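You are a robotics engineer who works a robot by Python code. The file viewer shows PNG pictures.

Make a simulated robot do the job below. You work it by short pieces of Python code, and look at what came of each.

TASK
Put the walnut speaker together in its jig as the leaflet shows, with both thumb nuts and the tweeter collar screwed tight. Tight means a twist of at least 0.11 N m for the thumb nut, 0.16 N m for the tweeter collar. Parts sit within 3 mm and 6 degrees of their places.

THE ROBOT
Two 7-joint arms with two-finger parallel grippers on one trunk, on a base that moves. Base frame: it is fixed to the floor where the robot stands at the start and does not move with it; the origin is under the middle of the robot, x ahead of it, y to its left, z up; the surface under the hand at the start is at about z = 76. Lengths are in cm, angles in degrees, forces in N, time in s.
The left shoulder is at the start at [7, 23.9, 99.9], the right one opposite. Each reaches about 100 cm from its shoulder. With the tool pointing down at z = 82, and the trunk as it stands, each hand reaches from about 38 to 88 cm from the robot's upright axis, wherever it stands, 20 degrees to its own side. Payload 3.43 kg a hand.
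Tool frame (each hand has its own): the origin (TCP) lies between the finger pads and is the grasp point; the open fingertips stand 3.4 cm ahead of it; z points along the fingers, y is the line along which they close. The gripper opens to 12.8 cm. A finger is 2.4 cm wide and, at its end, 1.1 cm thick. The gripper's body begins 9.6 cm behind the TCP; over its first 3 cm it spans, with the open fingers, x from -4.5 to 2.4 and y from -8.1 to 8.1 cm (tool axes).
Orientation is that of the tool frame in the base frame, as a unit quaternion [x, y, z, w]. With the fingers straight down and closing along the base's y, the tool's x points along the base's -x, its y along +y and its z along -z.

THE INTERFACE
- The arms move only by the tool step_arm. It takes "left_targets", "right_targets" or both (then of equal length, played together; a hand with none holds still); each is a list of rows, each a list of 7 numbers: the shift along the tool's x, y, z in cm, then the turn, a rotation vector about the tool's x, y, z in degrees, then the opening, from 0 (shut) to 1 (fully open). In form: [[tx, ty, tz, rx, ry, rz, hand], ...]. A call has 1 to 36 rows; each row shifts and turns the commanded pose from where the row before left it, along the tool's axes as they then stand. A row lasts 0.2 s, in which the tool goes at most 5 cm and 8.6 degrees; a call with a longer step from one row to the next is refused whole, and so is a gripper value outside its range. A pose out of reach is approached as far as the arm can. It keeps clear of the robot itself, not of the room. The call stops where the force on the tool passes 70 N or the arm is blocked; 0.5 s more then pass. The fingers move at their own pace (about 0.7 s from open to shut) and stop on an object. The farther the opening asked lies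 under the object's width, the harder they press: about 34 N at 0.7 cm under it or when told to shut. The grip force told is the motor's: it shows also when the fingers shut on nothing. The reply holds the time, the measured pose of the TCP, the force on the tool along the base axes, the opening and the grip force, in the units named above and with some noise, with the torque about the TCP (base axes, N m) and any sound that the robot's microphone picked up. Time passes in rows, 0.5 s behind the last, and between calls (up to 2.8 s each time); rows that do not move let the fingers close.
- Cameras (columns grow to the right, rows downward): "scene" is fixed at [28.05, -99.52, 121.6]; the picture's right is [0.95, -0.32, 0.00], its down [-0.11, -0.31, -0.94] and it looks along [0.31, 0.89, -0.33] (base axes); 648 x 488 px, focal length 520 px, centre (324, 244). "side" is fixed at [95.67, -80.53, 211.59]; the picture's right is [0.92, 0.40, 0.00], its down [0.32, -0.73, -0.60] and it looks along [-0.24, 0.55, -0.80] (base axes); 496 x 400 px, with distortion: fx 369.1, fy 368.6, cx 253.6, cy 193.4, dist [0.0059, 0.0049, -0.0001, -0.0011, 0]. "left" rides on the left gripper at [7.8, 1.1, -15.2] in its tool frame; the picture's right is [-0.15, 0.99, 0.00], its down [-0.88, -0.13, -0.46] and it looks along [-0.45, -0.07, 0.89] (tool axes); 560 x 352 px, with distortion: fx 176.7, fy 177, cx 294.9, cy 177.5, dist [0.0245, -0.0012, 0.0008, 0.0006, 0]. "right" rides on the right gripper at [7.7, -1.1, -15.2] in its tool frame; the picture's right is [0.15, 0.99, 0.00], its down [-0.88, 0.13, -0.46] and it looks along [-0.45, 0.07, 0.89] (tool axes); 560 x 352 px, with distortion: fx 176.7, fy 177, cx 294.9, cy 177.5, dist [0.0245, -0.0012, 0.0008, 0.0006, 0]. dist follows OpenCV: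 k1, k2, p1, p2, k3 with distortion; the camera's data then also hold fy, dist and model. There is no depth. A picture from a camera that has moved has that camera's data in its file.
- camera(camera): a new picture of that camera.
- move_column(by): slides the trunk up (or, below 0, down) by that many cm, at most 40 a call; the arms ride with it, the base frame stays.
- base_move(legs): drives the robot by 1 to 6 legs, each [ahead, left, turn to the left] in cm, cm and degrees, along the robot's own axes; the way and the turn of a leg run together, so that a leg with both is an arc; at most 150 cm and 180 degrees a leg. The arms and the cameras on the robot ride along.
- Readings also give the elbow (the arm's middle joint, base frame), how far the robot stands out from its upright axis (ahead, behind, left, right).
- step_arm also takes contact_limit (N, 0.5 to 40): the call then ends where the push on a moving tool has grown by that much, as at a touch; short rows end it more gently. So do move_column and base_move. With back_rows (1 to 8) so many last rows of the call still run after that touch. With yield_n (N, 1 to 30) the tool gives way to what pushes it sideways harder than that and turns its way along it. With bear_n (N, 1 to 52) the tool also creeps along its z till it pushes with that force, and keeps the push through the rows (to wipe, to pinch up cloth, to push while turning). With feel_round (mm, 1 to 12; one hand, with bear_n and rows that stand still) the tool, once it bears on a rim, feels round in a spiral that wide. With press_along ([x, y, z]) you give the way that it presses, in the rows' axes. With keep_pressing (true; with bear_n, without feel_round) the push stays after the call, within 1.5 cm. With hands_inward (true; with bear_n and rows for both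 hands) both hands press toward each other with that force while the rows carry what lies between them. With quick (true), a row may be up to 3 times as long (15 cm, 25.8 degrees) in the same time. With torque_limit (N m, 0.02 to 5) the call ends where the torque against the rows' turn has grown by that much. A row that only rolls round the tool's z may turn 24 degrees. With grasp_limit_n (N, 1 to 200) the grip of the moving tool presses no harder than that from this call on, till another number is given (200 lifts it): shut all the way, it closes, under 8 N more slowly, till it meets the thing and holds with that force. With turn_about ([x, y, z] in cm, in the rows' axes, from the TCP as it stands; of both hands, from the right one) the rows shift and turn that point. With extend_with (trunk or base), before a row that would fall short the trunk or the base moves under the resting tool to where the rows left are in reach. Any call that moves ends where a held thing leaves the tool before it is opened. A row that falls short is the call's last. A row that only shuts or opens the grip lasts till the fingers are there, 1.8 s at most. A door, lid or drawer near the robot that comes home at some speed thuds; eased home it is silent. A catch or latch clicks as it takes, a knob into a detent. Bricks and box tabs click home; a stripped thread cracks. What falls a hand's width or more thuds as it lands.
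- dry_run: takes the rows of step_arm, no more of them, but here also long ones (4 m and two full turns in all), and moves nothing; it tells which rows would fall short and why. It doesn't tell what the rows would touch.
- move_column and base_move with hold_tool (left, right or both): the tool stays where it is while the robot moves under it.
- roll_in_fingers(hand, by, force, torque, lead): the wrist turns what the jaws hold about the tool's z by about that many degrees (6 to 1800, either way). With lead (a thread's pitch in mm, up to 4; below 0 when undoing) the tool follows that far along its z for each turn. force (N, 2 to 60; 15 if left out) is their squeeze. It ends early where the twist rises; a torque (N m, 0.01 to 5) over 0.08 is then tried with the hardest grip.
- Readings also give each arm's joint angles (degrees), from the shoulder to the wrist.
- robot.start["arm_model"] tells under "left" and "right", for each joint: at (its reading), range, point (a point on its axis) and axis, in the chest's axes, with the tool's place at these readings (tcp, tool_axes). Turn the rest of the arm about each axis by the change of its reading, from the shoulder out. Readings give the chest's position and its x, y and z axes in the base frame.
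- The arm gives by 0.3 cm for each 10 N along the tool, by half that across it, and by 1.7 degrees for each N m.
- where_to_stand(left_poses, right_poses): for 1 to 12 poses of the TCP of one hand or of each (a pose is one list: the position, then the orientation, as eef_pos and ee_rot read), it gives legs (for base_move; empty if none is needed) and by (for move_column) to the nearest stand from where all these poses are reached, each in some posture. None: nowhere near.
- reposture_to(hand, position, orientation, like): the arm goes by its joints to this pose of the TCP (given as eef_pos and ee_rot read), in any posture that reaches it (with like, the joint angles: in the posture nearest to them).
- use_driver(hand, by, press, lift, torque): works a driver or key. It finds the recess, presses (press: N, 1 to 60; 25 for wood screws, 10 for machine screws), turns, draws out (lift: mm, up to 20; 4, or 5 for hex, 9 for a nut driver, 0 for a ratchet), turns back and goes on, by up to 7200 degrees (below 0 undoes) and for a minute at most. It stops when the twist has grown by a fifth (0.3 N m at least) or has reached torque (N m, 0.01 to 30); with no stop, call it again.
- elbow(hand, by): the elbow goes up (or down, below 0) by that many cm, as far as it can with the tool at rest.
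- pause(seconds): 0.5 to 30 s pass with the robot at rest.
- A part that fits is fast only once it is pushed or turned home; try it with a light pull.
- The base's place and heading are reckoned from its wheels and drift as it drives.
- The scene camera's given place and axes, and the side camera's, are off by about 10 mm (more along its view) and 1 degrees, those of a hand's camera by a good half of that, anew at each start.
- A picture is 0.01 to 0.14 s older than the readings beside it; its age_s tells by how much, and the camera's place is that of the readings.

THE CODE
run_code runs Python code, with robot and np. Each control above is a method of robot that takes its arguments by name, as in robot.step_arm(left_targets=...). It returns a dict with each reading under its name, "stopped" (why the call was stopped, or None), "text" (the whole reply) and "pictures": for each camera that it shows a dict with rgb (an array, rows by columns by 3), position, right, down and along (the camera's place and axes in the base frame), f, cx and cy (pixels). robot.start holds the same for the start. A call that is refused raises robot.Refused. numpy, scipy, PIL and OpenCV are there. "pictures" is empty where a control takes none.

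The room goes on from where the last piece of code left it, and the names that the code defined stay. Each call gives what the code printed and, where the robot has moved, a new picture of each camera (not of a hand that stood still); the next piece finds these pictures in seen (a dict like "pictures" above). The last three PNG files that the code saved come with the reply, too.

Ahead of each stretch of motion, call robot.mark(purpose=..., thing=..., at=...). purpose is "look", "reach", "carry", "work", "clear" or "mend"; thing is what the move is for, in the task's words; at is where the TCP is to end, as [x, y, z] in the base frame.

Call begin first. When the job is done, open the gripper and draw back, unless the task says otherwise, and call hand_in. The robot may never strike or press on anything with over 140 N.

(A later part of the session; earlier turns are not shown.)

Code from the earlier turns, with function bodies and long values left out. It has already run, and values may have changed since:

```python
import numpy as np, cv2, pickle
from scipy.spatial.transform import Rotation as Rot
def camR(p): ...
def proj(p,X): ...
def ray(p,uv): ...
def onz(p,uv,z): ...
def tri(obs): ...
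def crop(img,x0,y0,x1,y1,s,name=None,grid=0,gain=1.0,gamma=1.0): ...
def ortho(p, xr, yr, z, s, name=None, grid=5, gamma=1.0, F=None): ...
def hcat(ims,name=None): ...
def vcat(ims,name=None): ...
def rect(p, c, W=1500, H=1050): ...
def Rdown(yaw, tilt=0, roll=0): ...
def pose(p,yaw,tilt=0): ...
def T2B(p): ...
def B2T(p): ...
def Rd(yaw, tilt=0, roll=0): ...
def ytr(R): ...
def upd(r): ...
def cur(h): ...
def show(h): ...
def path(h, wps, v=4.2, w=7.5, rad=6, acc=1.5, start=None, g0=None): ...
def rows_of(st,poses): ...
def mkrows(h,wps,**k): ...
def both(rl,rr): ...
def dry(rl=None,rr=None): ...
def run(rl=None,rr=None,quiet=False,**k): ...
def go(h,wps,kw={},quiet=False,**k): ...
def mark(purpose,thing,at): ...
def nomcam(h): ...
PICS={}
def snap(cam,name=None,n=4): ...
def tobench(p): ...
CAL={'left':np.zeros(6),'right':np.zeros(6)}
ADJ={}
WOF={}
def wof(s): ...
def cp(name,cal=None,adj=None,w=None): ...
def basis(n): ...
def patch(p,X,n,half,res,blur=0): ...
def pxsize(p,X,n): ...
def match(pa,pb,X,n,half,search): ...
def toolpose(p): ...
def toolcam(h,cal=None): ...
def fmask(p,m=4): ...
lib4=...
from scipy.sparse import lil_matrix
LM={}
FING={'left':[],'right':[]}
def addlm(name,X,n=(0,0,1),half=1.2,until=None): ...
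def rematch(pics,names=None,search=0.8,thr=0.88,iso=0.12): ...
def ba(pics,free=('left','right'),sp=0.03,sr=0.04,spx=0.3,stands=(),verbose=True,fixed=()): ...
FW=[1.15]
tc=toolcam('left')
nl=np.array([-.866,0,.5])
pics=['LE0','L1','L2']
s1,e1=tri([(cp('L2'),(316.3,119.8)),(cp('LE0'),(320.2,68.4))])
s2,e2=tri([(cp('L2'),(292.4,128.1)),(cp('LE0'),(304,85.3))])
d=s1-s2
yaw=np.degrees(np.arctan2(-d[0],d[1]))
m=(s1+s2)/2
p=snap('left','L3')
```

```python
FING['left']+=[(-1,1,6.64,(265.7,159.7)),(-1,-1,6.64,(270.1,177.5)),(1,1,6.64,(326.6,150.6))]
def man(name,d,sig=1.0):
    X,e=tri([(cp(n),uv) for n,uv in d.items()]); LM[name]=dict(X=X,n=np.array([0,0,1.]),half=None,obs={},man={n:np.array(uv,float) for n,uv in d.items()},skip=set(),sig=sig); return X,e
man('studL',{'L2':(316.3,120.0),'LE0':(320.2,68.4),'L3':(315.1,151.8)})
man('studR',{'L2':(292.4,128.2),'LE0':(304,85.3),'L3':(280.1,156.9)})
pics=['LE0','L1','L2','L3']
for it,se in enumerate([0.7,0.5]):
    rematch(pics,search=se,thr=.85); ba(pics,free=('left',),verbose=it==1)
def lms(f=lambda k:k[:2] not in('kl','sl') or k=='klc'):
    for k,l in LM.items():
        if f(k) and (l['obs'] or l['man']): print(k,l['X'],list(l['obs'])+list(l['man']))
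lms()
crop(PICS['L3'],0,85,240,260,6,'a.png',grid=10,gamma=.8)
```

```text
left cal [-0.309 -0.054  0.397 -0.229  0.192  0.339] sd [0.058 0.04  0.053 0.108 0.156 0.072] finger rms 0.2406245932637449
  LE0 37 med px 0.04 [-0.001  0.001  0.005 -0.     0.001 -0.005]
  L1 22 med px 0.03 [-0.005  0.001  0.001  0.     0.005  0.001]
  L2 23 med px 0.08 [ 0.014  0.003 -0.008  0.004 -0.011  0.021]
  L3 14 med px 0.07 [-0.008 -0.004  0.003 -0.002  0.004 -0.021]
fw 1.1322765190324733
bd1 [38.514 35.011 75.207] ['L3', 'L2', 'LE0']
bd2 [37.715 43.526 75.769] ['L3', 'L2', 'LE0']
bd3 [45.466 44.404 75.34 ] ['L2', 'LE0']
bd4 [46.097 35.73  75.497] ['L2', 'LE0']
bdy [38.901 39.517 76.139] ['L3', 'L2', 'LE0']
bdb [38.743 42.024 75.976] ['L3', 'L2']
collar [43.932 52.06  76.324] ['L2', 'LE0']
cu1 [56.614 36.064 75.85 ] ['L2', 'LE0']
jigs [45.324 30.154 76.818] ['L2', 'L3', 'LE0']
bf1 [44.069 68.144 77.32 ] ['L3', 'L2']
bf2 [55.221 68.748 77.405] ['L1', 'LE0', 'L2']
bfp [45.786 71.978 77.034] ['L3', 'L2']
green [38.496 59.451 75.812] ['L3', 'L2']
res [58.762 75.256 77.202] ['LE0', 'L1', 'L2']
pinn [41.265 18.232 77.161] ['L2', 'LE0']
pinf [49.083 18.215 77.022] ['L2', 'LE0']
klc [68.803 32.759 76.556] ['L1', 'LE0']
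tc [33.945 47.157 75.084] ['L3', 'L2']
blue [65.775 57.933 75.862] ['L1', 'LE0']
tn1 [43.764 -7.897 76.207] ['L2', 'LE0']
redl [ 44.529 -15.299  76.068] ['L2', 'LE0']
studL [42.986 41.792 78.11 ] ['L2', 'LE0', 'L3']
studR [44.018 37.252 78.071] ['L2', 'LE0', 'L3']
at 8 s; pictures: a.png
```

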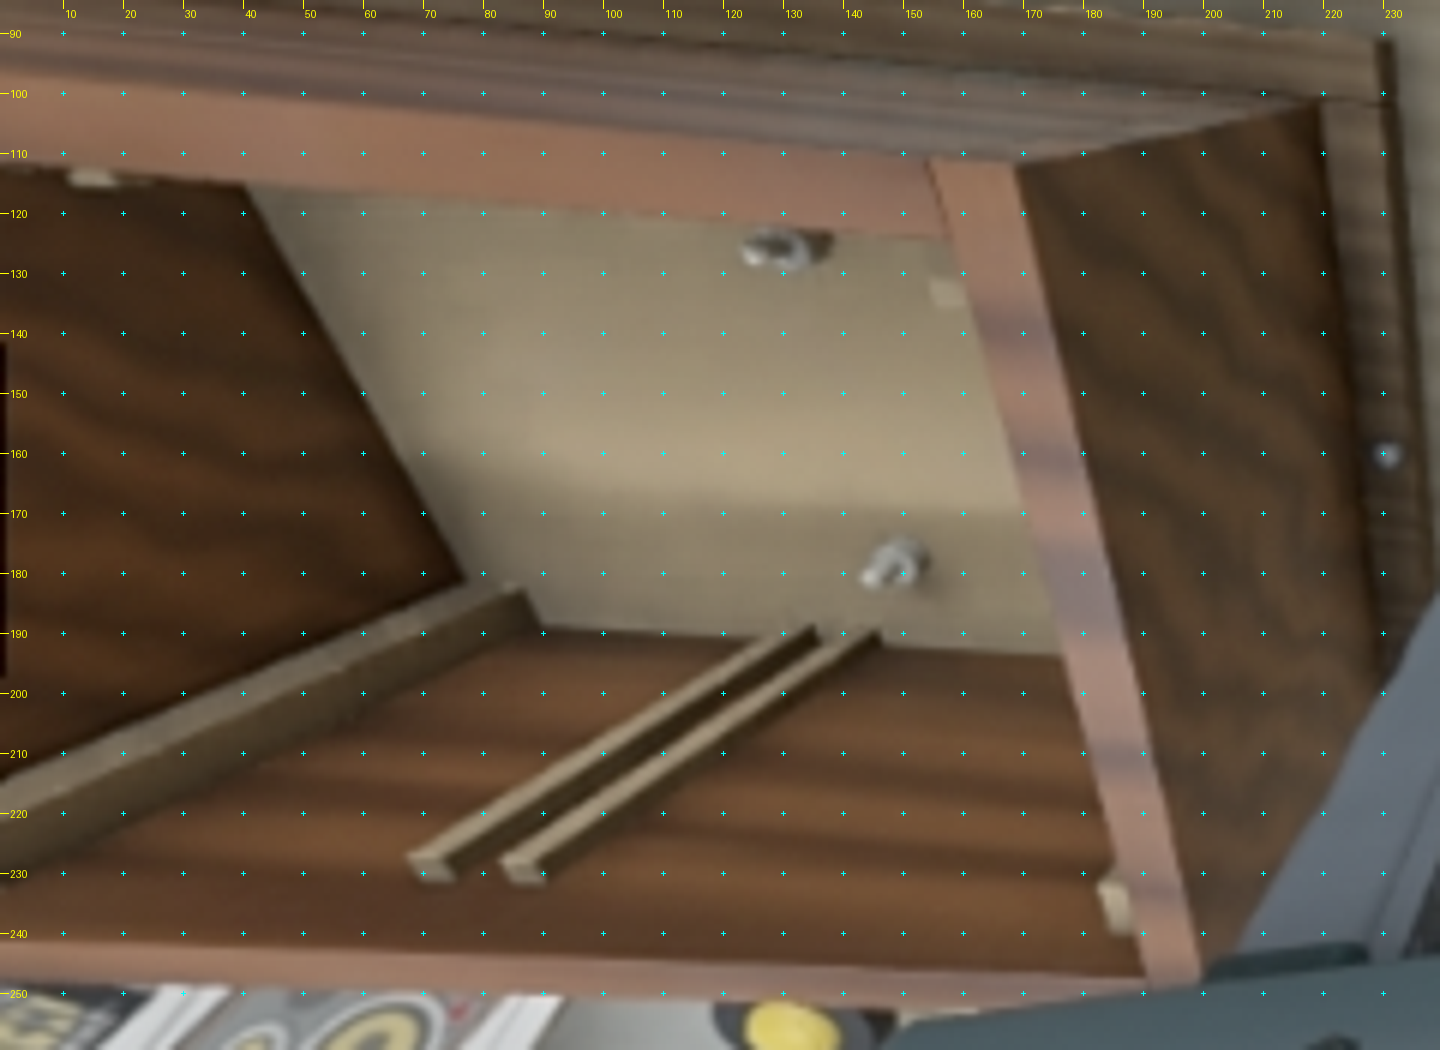

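```python
for n,pts in(('L3',[(266.2,110),(331,107.8),(271.5,164.2)]),('L2',[(278.1,96.7),(323.4,86.6),(286.8,136.9),(327.8,129.0)])): print(onz(cp(n),np.array(pts),75.45))
print(man('pinNR',{'L3':(124.5,126.8),'L2':(188.8,123.2),'LE0':(229.9,120.7)},2))
print(man('pinFR',{'L3':(144.3,181),'L2':(202.5,161),'LE0':(249,145.5)},2))
print(man('boxNL',{'L3':(168,111.8),'L2':(229,100.3),'LE0':(251.7,76.7)},2))
print(man('boxFL',{'L3':(200,247.5),'LE0':(293,147.5)},2))
s1=LM['studL']['X']; s2=LM['studR']['X']; d=s1-s2; yaw=np.degrees(np.arctan2(-d[0],d[1])); m=(s1+s2)/2; print(m,yaw)
tg=(m[0],m[1],79.45)
mark('reach','crossover board',tg)
rl=mkrows('left',[(tg,Rd(yaw),0.48)],v=2.5)
rl+=[[0,0,0,0,0,0,0.33]]
run(rl,grasp_limit_n=25)
p=snap('left','L4'); fmask(p)
crop(p,200,60,400,230,7,'a.png',grid=10)
```

```text
[[38.604 35.082 75.45 ]
 [37.773 43.541 75.45 ]
 [46.273 35.823 75.45 ]]
[[38.588 35.095 75.45 ]
 [37.728 43.552 75.45 ]
 [46.223 35.845 75.45 ]
 [45.43  44.313 75.45 ]]
(array([41.565, 17.862, 77.34 ]), [array([ 0.2, -0.6]), array([-0.5,  0.6]), array([ 0.2, -0.2])])
(array([48.913, 18.286, 77.944]), [array([-0.2, -0.3]), array([-0.1,  0.1]), array([ 0.2, -0. ])])
(array([37.943, 29.492, 86.34 ]), [array([0.5, 0.3]), array([-0.2,  0.1]), array([-0.1, -0.1])])
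(array([52.989, 28.951, 85.544]), [array([1.5, 0.6]), array([-0.8,  0. ])])
[43.502 39.522 78.091] 12.811439675432867
>> None ["left joints allow a turn about the tool's z of: [230.0, -110.0]"]
left p [43.5  39.57 79.64] ytr [12.96  0.11 -0.03] open 5.1 gf 20.2 F [-0.2  0.5  4.2] T [-0.11 -0.14  0.06] q [46.0, 118.8, -56.7, 138.4, 98.1, -70.9, 59.0] elb [ 18.  60. 114.]
at 11 s; pictures: scene, left, side, a.png
```

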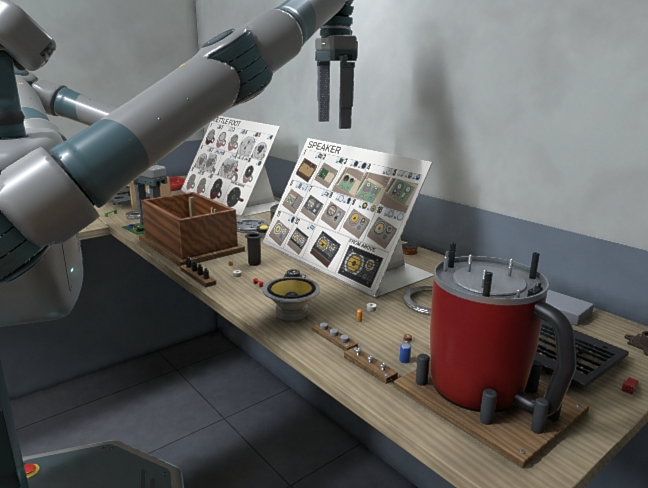

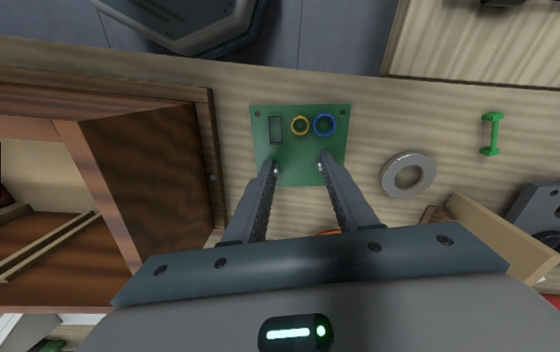

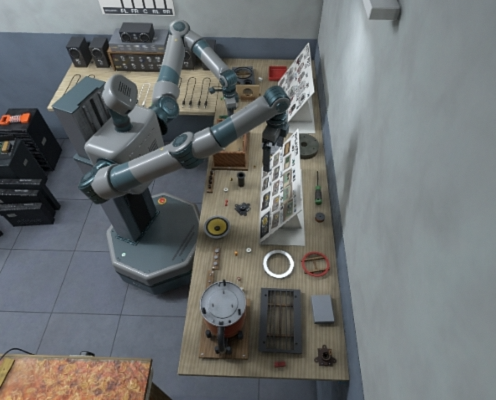

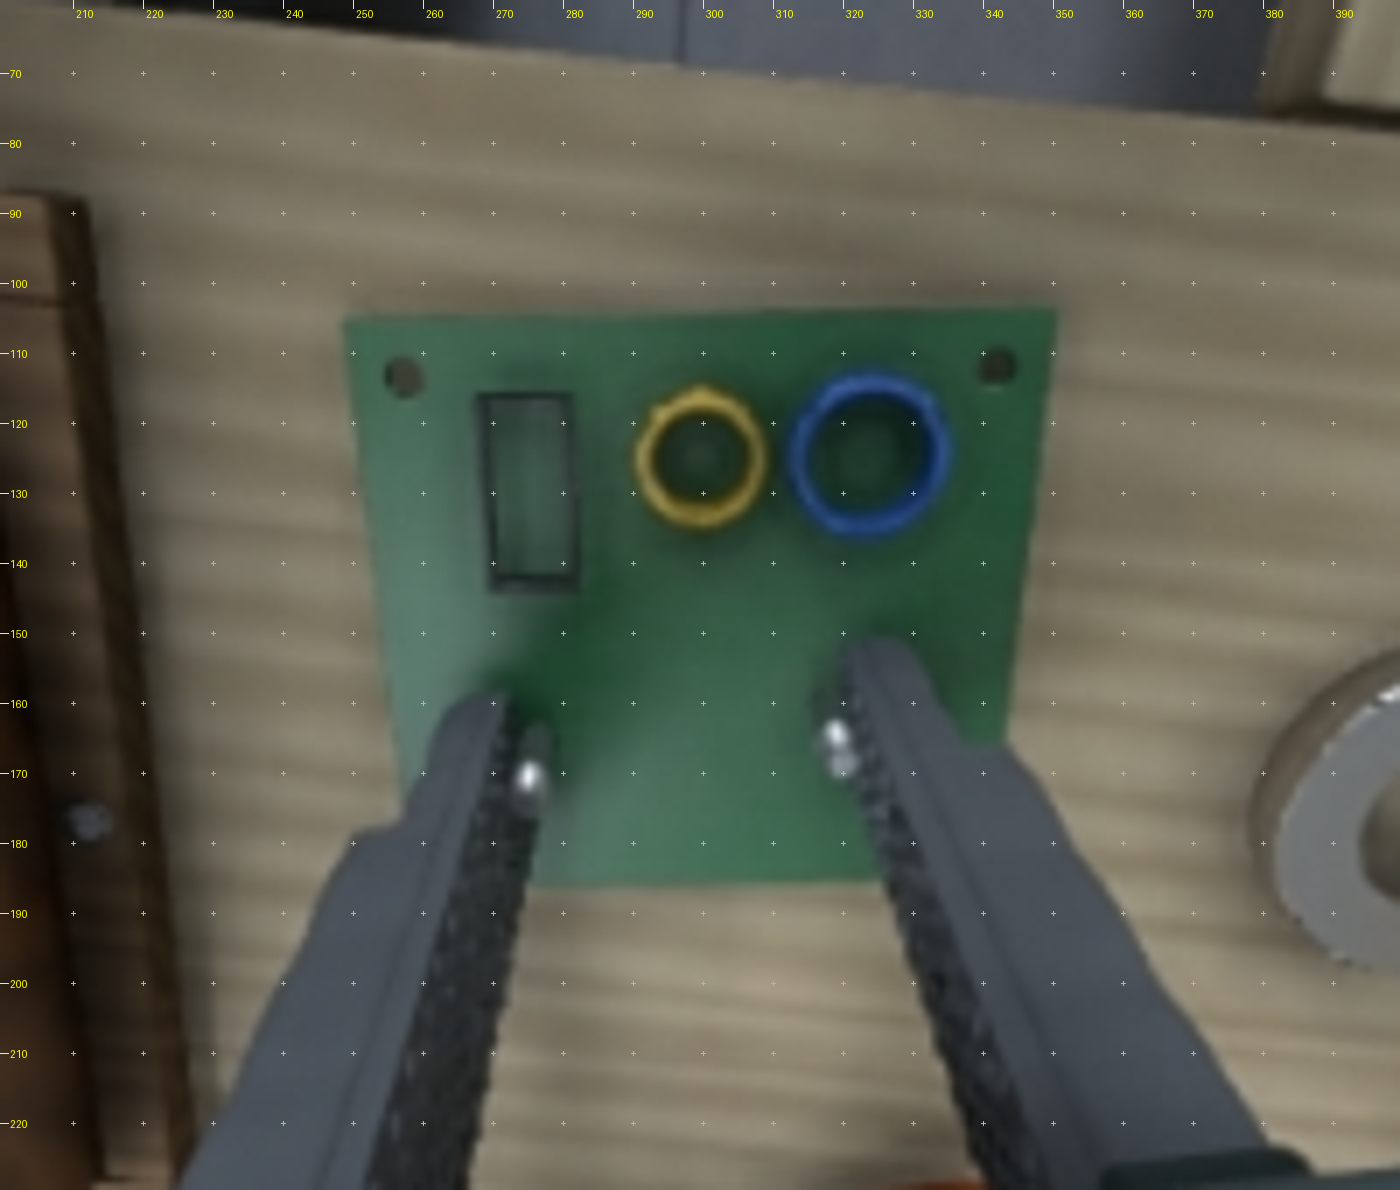

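```python
def intool(p,X):
    q=cp(p) if isinstance(p,str) else p
    t,Rm=tp(p); return (np.asarray(X)-t)@Rm
def tp(n):
    p=PICS[n] if isinstance(n,str) else n
    q=cp(p,cal={}); return toolpose(q)
for k in('bd1','bd2','bd3','bd4','bdy','bdb'): LM[k]['skip'].add('L4')
pics=['LE0','L1','L2','L3','L4']
rematch(pics,search=.5,thr=.85); ba(pics,free=('left',))
c=cp('L4')
H4=onz(c,np.array([(257.3,113.3),(342,111.8)]),75.45); print(H4,np.linalg.norm(H4[0]-H4[1]))
print('corners',onz(c,np.array([(248.3,104.8),(350.6,103.2)]),75.45))
print('rings',onz(c,np.array([(299.6,124.8),(323.7,124.3)]),76.1))
print(tp('L4'), cur('left')[0])
rl=mkrows('left',[((43.5,39.5,93),None),((47.7,22.2,93),Rd(7.5)),((46.7,22.2,81.3),None)])
dry(rl)
```

```text
left cal [-0.33  -0.047  0.4   -0.207  0.249  0.339] sd [0.053 0.035 0.053 0.094 0.144 0.071] finger rms 0.23858863448156023
  LE0 41 med px 0.04 [-0.005  0.002 -0.001 -0.002  0.007 -0.002]
  L1 22 med px 0.03 [-0.004  0.002  0.003  0.004  0.003 -0.001]
  L2 26 med px 0.09 [ 0.013  0.005 -0.006  0.003 -0.012  0.031]
  L3 18 med px 0.10 [-0.012  0.012  0.016  0.02   0.008 -0.018]
  L4 3 med px 0.11 [ 0.008 -0.021 -0.011 -0.02  -0.004 -0.014]
fw 1.1320745815872313
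[[38.566 35.113 75.45 ]
 [37.794 43.642 75.45 ]] 8.563741850583828
corners [[37.839 34.248 75.45 ]
 [36.947 44.327 75.45 ]]
rings [[39.249 39.45  76.1  ]
 [39.025 41.868 76.1  ]]
(array([43.761, 39.295, 79.241]), array([[-0.976, -0.219,  0.006],
       [-0.219,  0.976,  0.008],
       [-0.007,  0.007, -1.   ]])) [43.503 39.569 79.64 ]
11 rows: every row is in reach
at 11 s; pictures: scene, side
```

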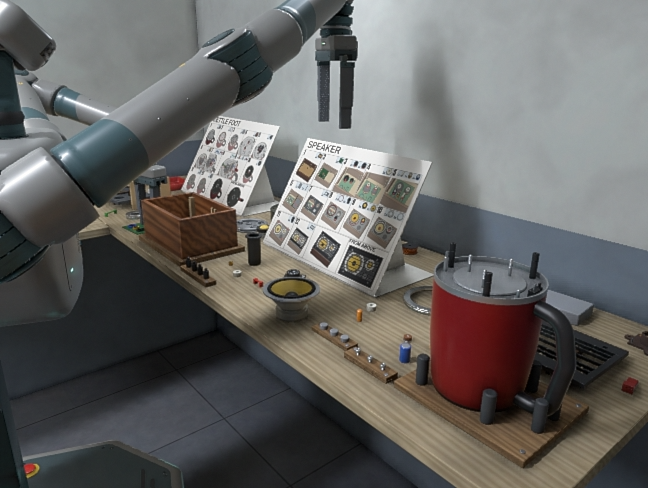

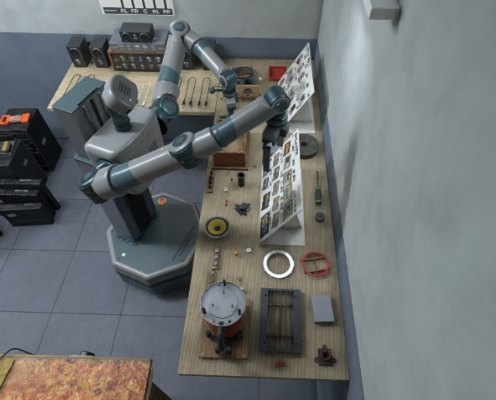

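```python
def tp(n):
    p=PICS[n] if isinstance(n,str) else n
    return toolpose(cp(p,cal={'none':None}))
print(tp('L4')[0])
tg=(47.9,22.0,92.5)
mark('carry','crossover board',tg)
go('left',[((43.6,39.5,93.5),None),(tg,Rd(7.5))],rad=3.5,v=3.5)
p=snap('left','L5'); fmask(p)
crop(p,140,50,400,230,6,'a.png',grid=10)
```

```text
[43.546 39.535 79.589]
>> None ["left joints allow a turn about the tool's z of: [260.0, -110.0]"]
left p [48.03 22.03 92.33] ytr [ 7.62 -0.36 -0.02] open 5.1 gf 20.5 F [ 0.9 -0.1 -0.5] T [ 0.01  0.03 -0.02] q [-2.8, 122.1, 15.1, 135.0, 120.9, -75.6, 75.2] elb [ 33.  52. 123.]
at 14 s; pictures: scene, left, side, a.png
```

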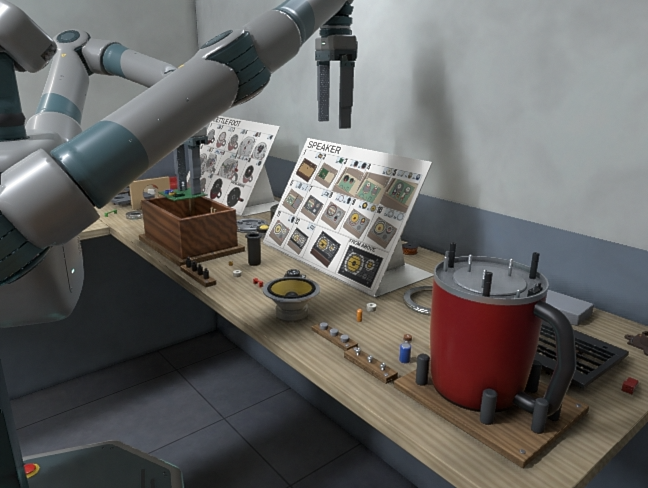

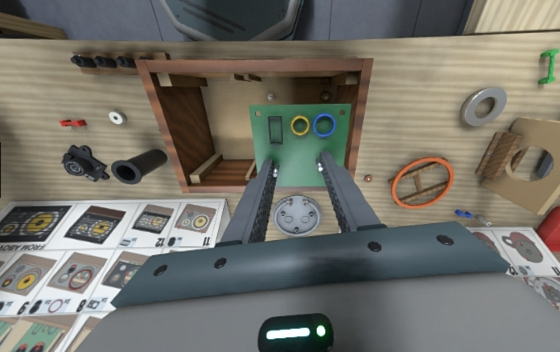

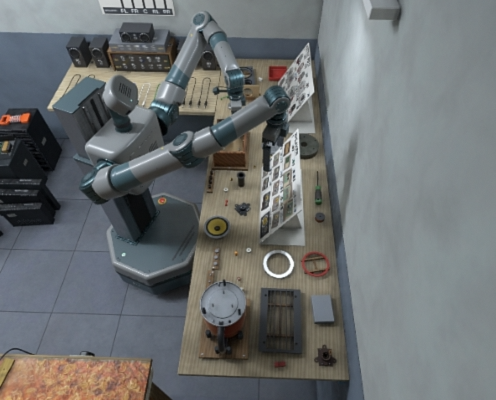

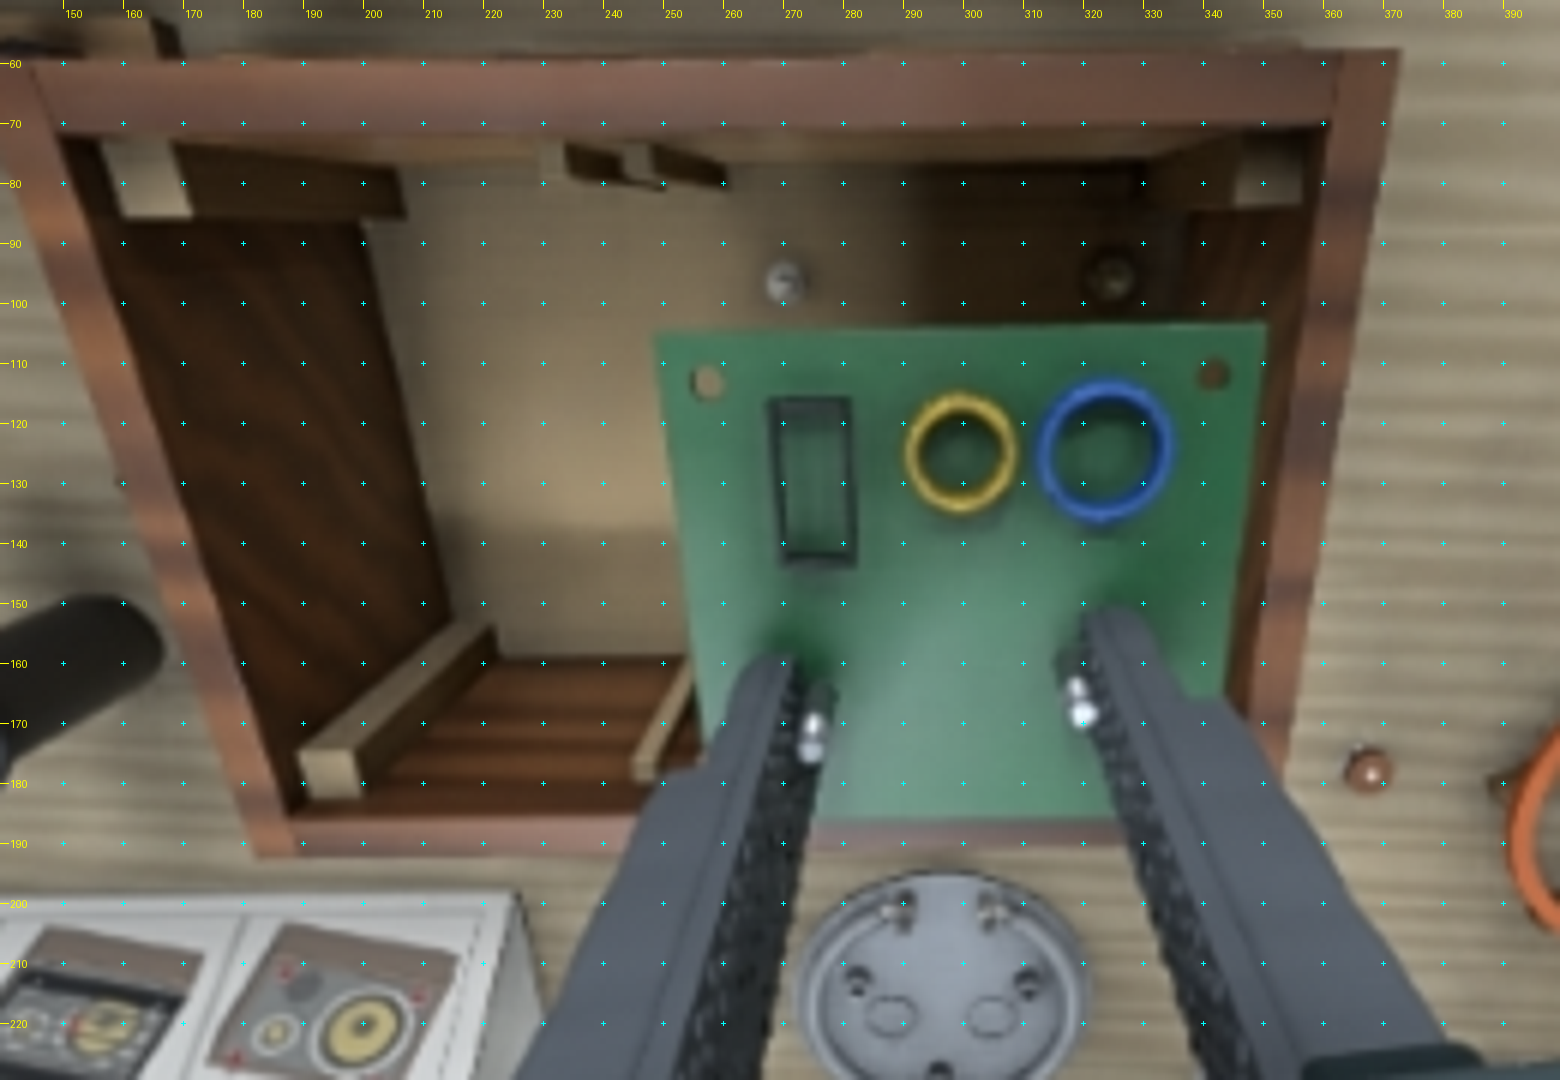

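```python
def addmask(n,poly): cv2.fillPoly(PICS[n]['mask'],[np.array(poly,np.int32)],1)
addmask('L5',[(245,101),(354,99),(346,190),(253,190)]); addmask('L4',[(245,101),(354,99),(346,190),(253,190)])
for k in('bd1','bd2','bd3','bd4','bdy','bdb'): LM[k]['skip']|={'L5'}; 
BDONE=['bd1','bd2','bd3','bd4','bdy','bdb']
del LM['pinNR'],LM['pinFR'],LM['boxFL']
def autolm(ref,others,zr=(75,80),N=60,half=1.3,region=None,thr=.9):
    # corners of ref, depth by a sweep of level patches
    p=cp(ref); g=cv2.cvtColor(p['rgb'],cv2.COLOR_RGB2GRAY); m=(p['mask']==0).astype(np.uint8) if 'mask' in p else None
    cs=cv2.goodFeaturesToTrack(g,N*3,0.01,7,mask=m,blockSize=5).reshape(-1,2); O=[cp(n) for n in others]; new=[]
    old=np.array([l['X'] for l in LM.values()]); nz=np.array([0,0,1.])
    for uv in cs:
        X0=onz(p,uv,zr[0])
        if not(34<X0[0]<90 and -86<X0[1]<99): continue
        if region and not region(X0): continue
        best=(0,None)
        for z in np.arange(zr[0],zr[1],.25):
            X=onz(p,uv,z); A,ok=patch(p,X,nz,half,half/6)
            if not ok.all(): continue
            sc=[]
            for o in O:
                B,ok=patch(o,X,nz,half,half/6)
                if ok.all(): sc.append(cv2.matchTemplate(A,B,cv2.TM_CCOEFF_NORMED)[0,0])
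            s=sum(max(x-.8,0) for x in sc)
            if sc and max(sc)>thr and s>best[0]: best=(s,X)
        if best[1] is not None and np.linalg.norm(old-best[1],axis=1).min()>1.2:
            k='a%d'%len(LM)+ref; addlm(k,best[1],nz,half); new.append(k); old=np.vstack([old,best[1]])
        if len(new)>=N: break
    return new
pics=['LE0','L1','L2','L3','L4','L5']
notbd=lambda X:not(35<X[0]<49 and 33<X[1]<47)
n1=autolm('L5',['LE0','L2','L3','L4'],region=notbd)+autolm('L2',['LE0','L1','L3','L4','L5'],region=notbd)+autolm('L3',['LE0','L2','L4','L5'],region=notbd); print(len(n1))
man('boxNL',{'L3':(168,111.8),'L2':(229,100.3),'LE0':(251.7,76.7),'L5':(373,57.5)},2)
man('boxFR',{'L2':(117.3,206.3),'L5':(181.8,192.3)},2)
man('boxNRi',{'L2':(66.5,121.7),'L5':(148.7,72),'LE0':(167,142)},2)
man('boxNLi',{'L3':(158,124),'L2':(223,109),'L5':(361.3,70.5),'LE0':(251,85.8)},2)
man('boxFRi',{'L2':(121.7,201.2),'L5':(188.3,186)},2)
man('postNR',{'L2':(82.8,125.2),'L5':(164,79.2),'LE0':(174.7,142)},2)
man('postFR',{'L2':(126.7,195),'L5':(194.4,178.2)},2)
for it in range(2):
    rematch(pics,search=.5,thr=.88); ba(pics,free=('left',),verbose=it==1)
lms(lambda k:k[:3] in('box','pin','pos','tc','bd1','bd2','bd3','bd4'))
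for z in (77,77.5): print(onz(cp('L5'),np.array([(270.3,96.4),(324.6,95.7)]),z), onz(cp('LE0'),np.array([(231.5,119.7),(249.8,145.2),(258.1,101.4),(276,129.7)]),z))
vcat([hcat([ortho(cp(n),(u-1.5,u+1.5),(v-1.5,v+1.5),77.2,90,grid=.5,gamma=.6) for n in['LE0','L2','L3','L5']]) for u,v in((41.3,18.2),(49,18.2),(41.3,26.7))],'a.png')
```

```text
71
left cal [-0.378 -0.044  0.412 -0.201  0.377  0.345] sd [0.037 0.03  0.053 0.076 0.096 0.055] finger rms 0.23572534955010332
  LE0 55 med px 0.08 [-0.012  0.005 -0.023 -0.012  0.028 -0.007]
  L1 24 med px 0.05 [-0.008  0.013  0.01   0.021  0.002  0.006]
  L2 98 med px 0.09 [ 0.018  0.018 -0.031  0.007 -0.008  0.029]
  L3 37 med px 0.15 [-0.011  0.027  0.053  0.021 -0.007 -0.009]
  L4 18 med px 0.12 [ 0.027 -0.039 -0.021 -0.048 -0.018  0.005]
  L5 72 med px 0.06 [-0.014 -0.024  0.012  0.026  0.015 -0.024]
fw 1.1313083546447238
bd1 [38.519 35.096 75.268] ['L3', 'L2', 'LE0']
bd2 [37.722 43.644 75.8  ] ['L3', 'L2', 'LE0']
bd3 [45.45  44.478 75.378] ['L2', 'LE0']
bd4 [46.07  35.752 75.511] ['L2', 'LE0']
pinf [49.145 18.312 76.923] ['L2', 'LE0']
tc [33.972 47.062 75.164] ['L4', 'L3', 'L5', 'L2']
boxNL [37.945 29.527 86.414] ['L3', 'L2', 'LE0', 'L5']
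boxFR [52.746  6.27  86.263] ['L2', 'L5']
boxNRi [38.782  7.408 86.278] ['L2', 'L5', 'LE0']
boxNLi [38.931 28.529 86.386] ['L3', 'L2', 'L5', 'LE0']
boxFRi [51.944  7.241 86.013] ['L2', 'L5']
postNR [39.409  7.998 85.224] ['L2', 'L5', 'LE0']
postFR [51.149  7.945 85.344] ['L2', 'L5']
[[41.489 18.167 77.   ]
 [41.562 26.551 77.   ]] [[41.601 18.233 77.   ]
 [49.067 18.214 77.   ]
 [41.505 26.345 77.   ]
 [49.164 26.408 77.   ]]
[[41.469 18.225 77.5  ]
 [41.54  26.47  77.5  ]] [[41.616 18.419 77.5  ]
 [49.    18.4   77.5  ]
 [41.521 26.442 77.5  ]
 [49.096 26.504 77.5  ]]
at 14 s; pictures: a.png
```

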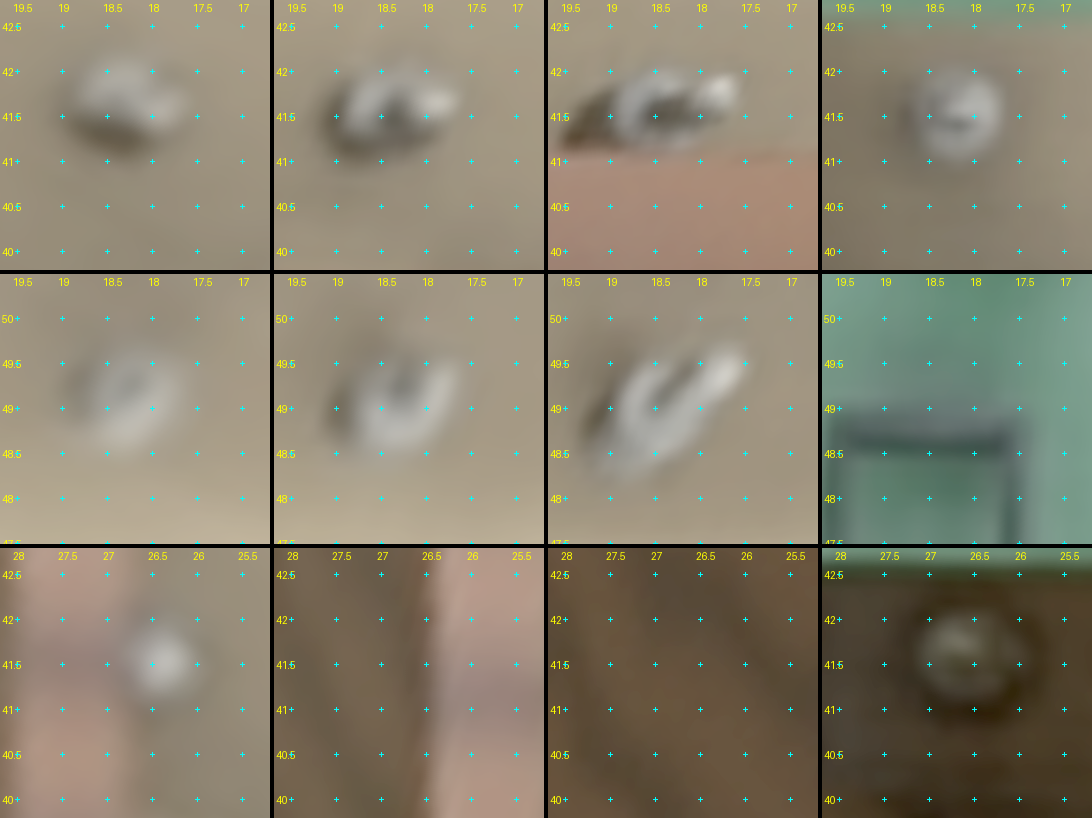

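```python
def tplane(h,uv,z): # pixel -> point on a plane z=const of the tool frame
    return onz(toolcam(h),np.array(uv,float),z)
def est(n):
    t,Rm=tp(n); return t,Rot.from_matrix(Rm)
Ht=tplane('left',[(257.4,113.3),(341.8,111.8)],4.05); print(Ht,np.linalg.norm(Ht[0]-Ht[1]))
pins=np.array([[41.53,18.16,77.15],[41.60,26.63,77.15]])
def fit2(Pt,Pw,R0=None):
    # level tool pose that lays tool points Pt on bench points Pw
    a=Rd(0).apply(Pt); a0=a-a.mean(0); b0=Pw-Pw.mean(0)
    yaw=np.degrees(np.arctan2((a0[:,0]*b0[:,1]-a0[:,1]*b0[:,0]).sum(),(a0[:,:2]*b0[:,:2]).sum()))
    return Pw.mean(0)-Rd(yaw).apply(Pt.mean(0)),yaw
t,yaw=fit2(Ht,pins); print(t,yaw,est('L5')[0],ytr(est('L5')[1]))
tg=t+[0,0,1.4]
mark('carry','crossover board',tg)
go('left',[((t[0]+.1,t[1]-.15,88.5),Rd(yaw)),(tg,None)],start=est('L5'),v=2.2,rad=2,kw=dict())
p=snap('left','L6'); fmask(p); addmask('L6',[(245,101),(354,99),(346,190),(253,190)])
print(est('L6')[0],ytr(est('L6')[1]))
crop(p,220,70,380,200,9,'a.png',grid=10,gamma=.7)
```

```text
[[ 5.849 -3.188  4.05 ]
 [ 4.722  5.232  4.05 ]] 8.495450831500445
[46.937 22.039 81.2  ] 7.152576891461045 [47.949 21.97  92.283] [ 7.379 -0.205  0.09 ]
>> None ["left joints allow a turn about the tool's z of: [260.0, -100.0]"]
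left p [47.07 22.22 82.79] ytr [ 7.01  0.28 -0.31] open 5.1 gf 20.5 F [ 0.5  0.5 -0.8] T [ 0.   -0.02  0.  ] q [-12.2, 118.9, 9.2, 142.6, 104.3, -65.0, 83.7] elb [ 36.  52. 120.]
[47.018 22.211 82.565] [ 6.983  0.371 -0.211]
at 15 s; pictures: scene, left, side, a.png
```

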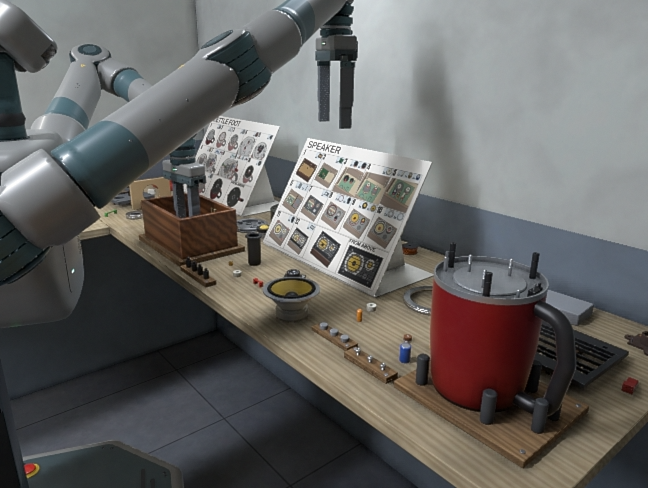

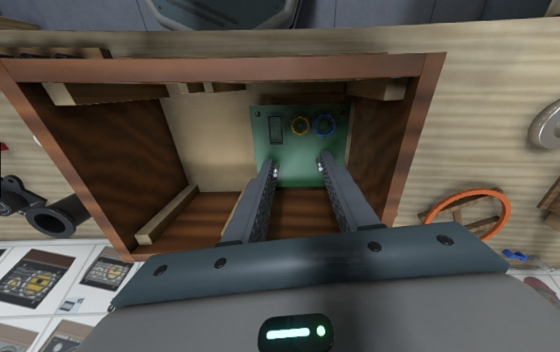

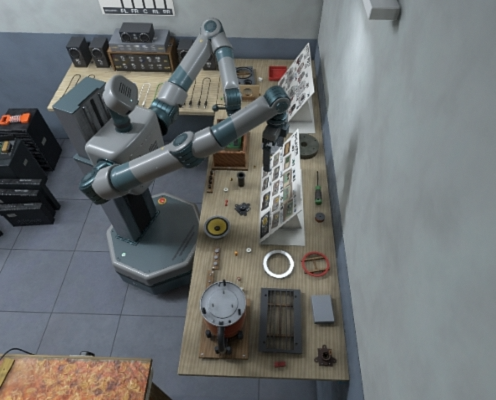

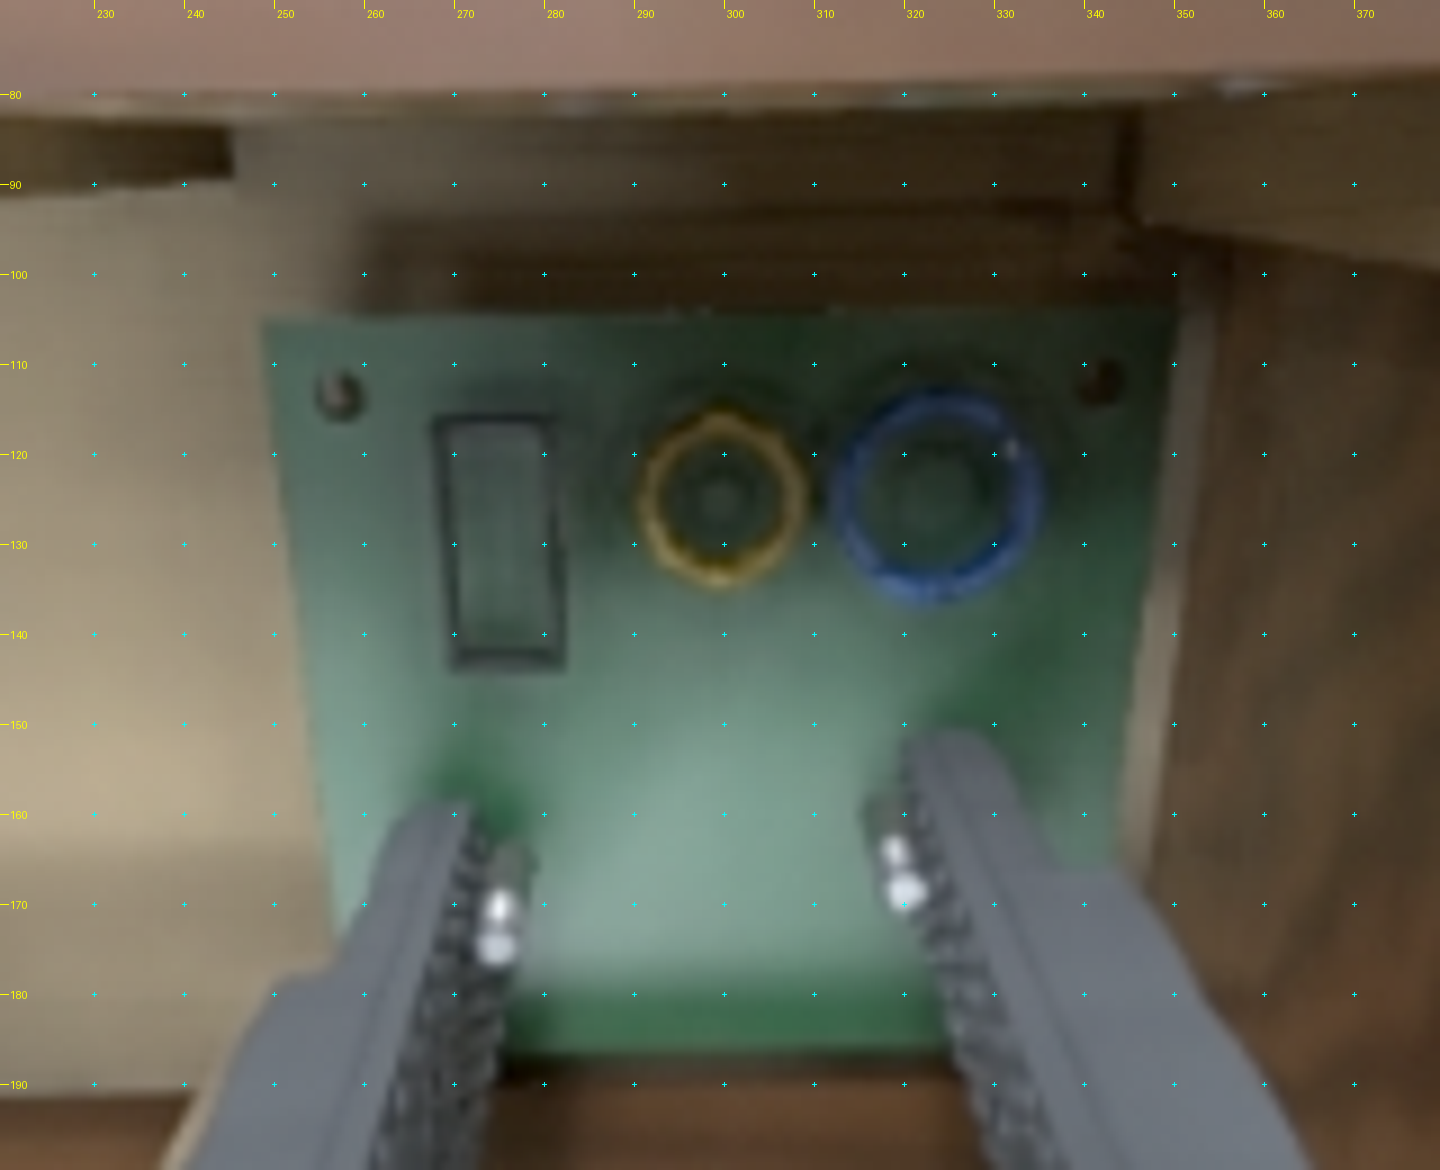

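```python
for k in BDONE: LM[k]['half']=None
LM['boxNL']['man']['L6']=np.array([447.3,51.7])
def track(n,extra=(),search=.5,show=True):
    # add one picture to the fit
    global pics
    if n not in pics: pics=pics+[n]
    rematch(pics,search=search,thr=.88); ba(pics,free=('left',),verbose=show)
del LM['boxNL']['man']['L6']
track('L6')
print(est('L6')[0],ytr(est('L6')[1]))
c=cp('L6')
print(proj(c,[[41.53,18.16,77.66],[41.60,26.63,77.66]]))
for k in('boxNL','boxNRi','boxNLi','boxFR','postNR','postFR'): print(k,proj(c,LM[k]['X']))
t6,R6=est('L6'); print('holes',t6+R6.apply(Ht))
vcat([hcat([crop(PICS['L6'],250,106,266,122,24,grid=2,gamma=.6),crop(PICS['L6'],334,104,350,120,24,grid=2,gamma=.45)]),hcat([crop(PICS['L6'],410,42,460,92,8,grid=5),crop(PICS['L6'],0,50,90,115,6,grid=5),crop(PICS['L6'],110,220,165,270,8,grid=5)])],'a.png')
```

```text
left cal [-0.415 -0.062  0.408 -0.255  0.482  0.296] sd [0.035 0.029 0.052 0.074 0.089 0.053] finger rms 0.23035328426137147
  LE0 54 med px 0.09 [-0.014  0.007 -0.029  0.001  0.03  -0.007]
  L1 24 med px 0.07 [-0.015  0.015  0.01   0.024  0.011  0.009]
  L2 97 med px 0.09 [ 0.02   0.018 -0.03   0.002 -0.015  0.028]
  L3 37 med px 0.14 [ 0.002  0.032  0.061  0.02  -0.023  0.002]
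  L4 18 med px 0.12 [ 0.044 -0.03  -0.009 -0.045 -0.031  0.012]
  L5 71 med px 0.08 [ 0.013 -0.008  0.003  0.024 -0.001 -0.013]
  L6 15 med px 0.11 [-0.049 -0.034 -0.006 -0.011  0.036 -0.023]
fw 1.1322452797302787
[46.959 22.171 82.554] [ 6.96   0.334 -0.218]
[[257.655 111.795]
 [338.655 110.23 ]]
boxNL [443.387  52.775]
boxNRi [16.158 82.606]
boxNLi [416.422  76.722]
boxFR [122.933 260.432]
postNR [60.145 95.001]
postFR [142.603 238.701]
holes [[41.564 18.285 78.482]
 [41.663 26.78  78.457]]
at 15 s; pictures: a.png
```

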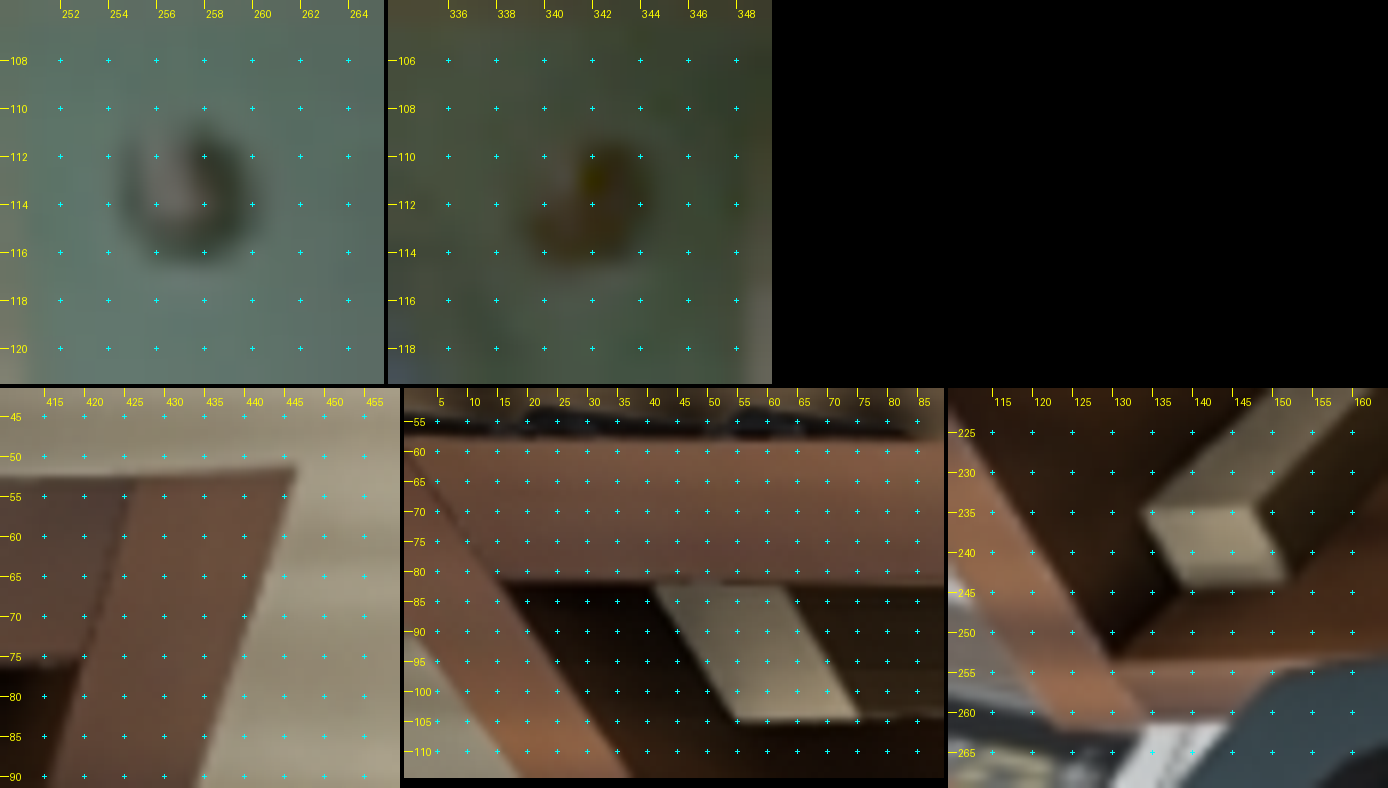

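```python
for k,uv in dict(boxNL=(446.6,51.0),boxNRi=(14.7,81.3),boxNLi=(419.5,75.3),boxFR=(123,262),boxFRi=(129.5,253.5),postFR=(142.8,239.2)).items(): LM[k]['man']['L6']=np.array(uv,float)
for k in('boxNL','boxNRi','boxNLi','boxFR','boxFRi','postFR'): LM[k]['sig']=1.2
ba(pics,free=('left',),sp=.06,sr=.07)
for k in('boxNL','boxNRi','boxNLi','boxFR','boxFRi','postNR','postFR'): print(k,LM[k]['X'],{n:np.round(proj(cp(n),LM[k]['X'])-uv,1) for n,uv in LM[k]['man'].items()})
pn=onz(cp('L5'),np.array([(270.3,96.4),(324.6,95.7)]),76.95); print(pn)
Ht=tplane('left',[(257.4,113.3),(341.8,111.8)],4.05)
t6,R6=est('L6'); print('holes',t6+R6.apply(Ht), t6,ytr(R6))
```

```text
left cal [-0.36  -0.048  0.402 -0.212  0.332  0.326] sd [0.045 0.04  0.053 0.108 0.12  0.077] finger rms 0.23481103150524332
  LE0 54 med px 0.07 [-0.015  0.023 -0.06   0.011  0.013 -0.015]
  L1 24 med px 0.03 [-0.025  0.028  0.013  0.041  0.016  0.001]
  L2 97 med px 0.10 [ 0.032  0.035 -0.047  0.012 -0.009  0.032]
  L3 37 med px 0.14 [ 0.007  0.043  0.093  0.003 -0.026  0.001]
  L4 18 med px 0.14 [ 0.048 -0.045  0.032 -0.067 -0.042  0.034]
  L5 71 med px 0.09 [-0.016  0.006  0.024  0.06  -0.006 -0.017]
  L6 21 med px 0.10 [-0.032 -0.09  -0.055 -0.037  0.06  -0.032]
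fw 1.1321315540375863
boxNL [37.95 29.55 86.48] {'L3': array([ 0.2, -0.1]), 'L2': array([-0.6, -0. ]), 'LE0': array([-0.3, -0.2]), 'L5': array([0.1, 0. ]), 'L6': array([0. , 0.1])}
boxNRi [38.779  7.499 86.362] {'L2': array([-0.1, -0. ]), 'L5': array([-0. , -0.2]), 'LE0': array([0.2, 0.1]), 'L6': array([0. , 0.1])}
boxNLi [38.929 28.563 86.466] {'L3': array([0.1, 0.5]), 'L2': array([ 0.1, -0. ]), 'L5': array([-0.2, -0.6]), 'LE0': array([-0.7, -0.6]), 'L6': array([-0.,  0.])}
boxFR [52.675  6.489 86.474] {'L2': array([-0.1,  0.3]), 'L5': array([0.4, 0.1]), 'L6': array([-0.2, -0.2])}
boxFRi [51.666  7.565 86.502] {'L2': array([-1.6,  0.1]), 'L5': array([-0.3, -0.2]), 'L6': array([0.4, 0.1])}
postNR [39.413  8.068 85.287] {'L2': array([-0.3, -0.6]), 'L5': array([0.1, 0.4]), 'LE0': array([ 0.1, -0.1])}
postFR [51.132  8.04  85.434] {'L2': array([ 0. , -0.1]), 'L5': array([0.1, 0.2]), 'L6': array([-0.1, -0.1])}
[[41.499 18.199 76.95 ]
 [41.571 26.602 76.95 ]]
holes [[41.569 18.22  78.434]
 [41.669 26.718 78.405]] [46.969 22.107 82.502] [ 6.951  0.307 -0.24 ]
at 15 s; pictures: none, as the robot has not moved
```

```python
pins=pn+[0,0,.2]
t,yaw=fit2(Ht,pins); t[1]-=.02; print(t,yaw)
mark('carry','crossover board',t)
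r=go('left',[(t+[0,0,1.0],Rd(yaw)),(t-[0,0,.45],None)],start=est('L6'),v=.3,rad=.1,acc=1,kw=dict(contact_limit=5))
p=snap('left','L7'); fmask(p); addmask('L7',[(245,101),(354,99),(346,190),(253,190)])
print(est('L7')[0],ytr(est('L7')[1]))
crop(p,235,90,365,190,10,'a.png',grid=10,gamma=.65)
```

```text
[46.91  22.021 81.2  ] 7.128287870006994
>> stopped in row 4 (left hand): the force on the tool changed by as much as was asked; the commanded pose now lies on the row's line, as far along as the tool got ["left joints allow a turn about the tool's z of: [260.0, -100.0]", "stopped in row 4 (left hand): the force on the tool changed by as much as was asked; the commanded pose now lies on the row's line, as far along as the tool got"]
left p [46.91 21.93 81.99] ytr [ 6.9  -0.11  0.03] open 5.1 gf 20.6 F [0.9 0.2 0.2] T [ 0.   -0.04 -0.01] q [-13.8, 119.4, 9.6, 142.6, 103.8, -64.2, 84.2] elb [ 37.  51. 120.]
[46.798 21.95  82.165] [ 7.01  -0.044 -0.057]
at 17 s; pictures: scene, left, side, a.png
```

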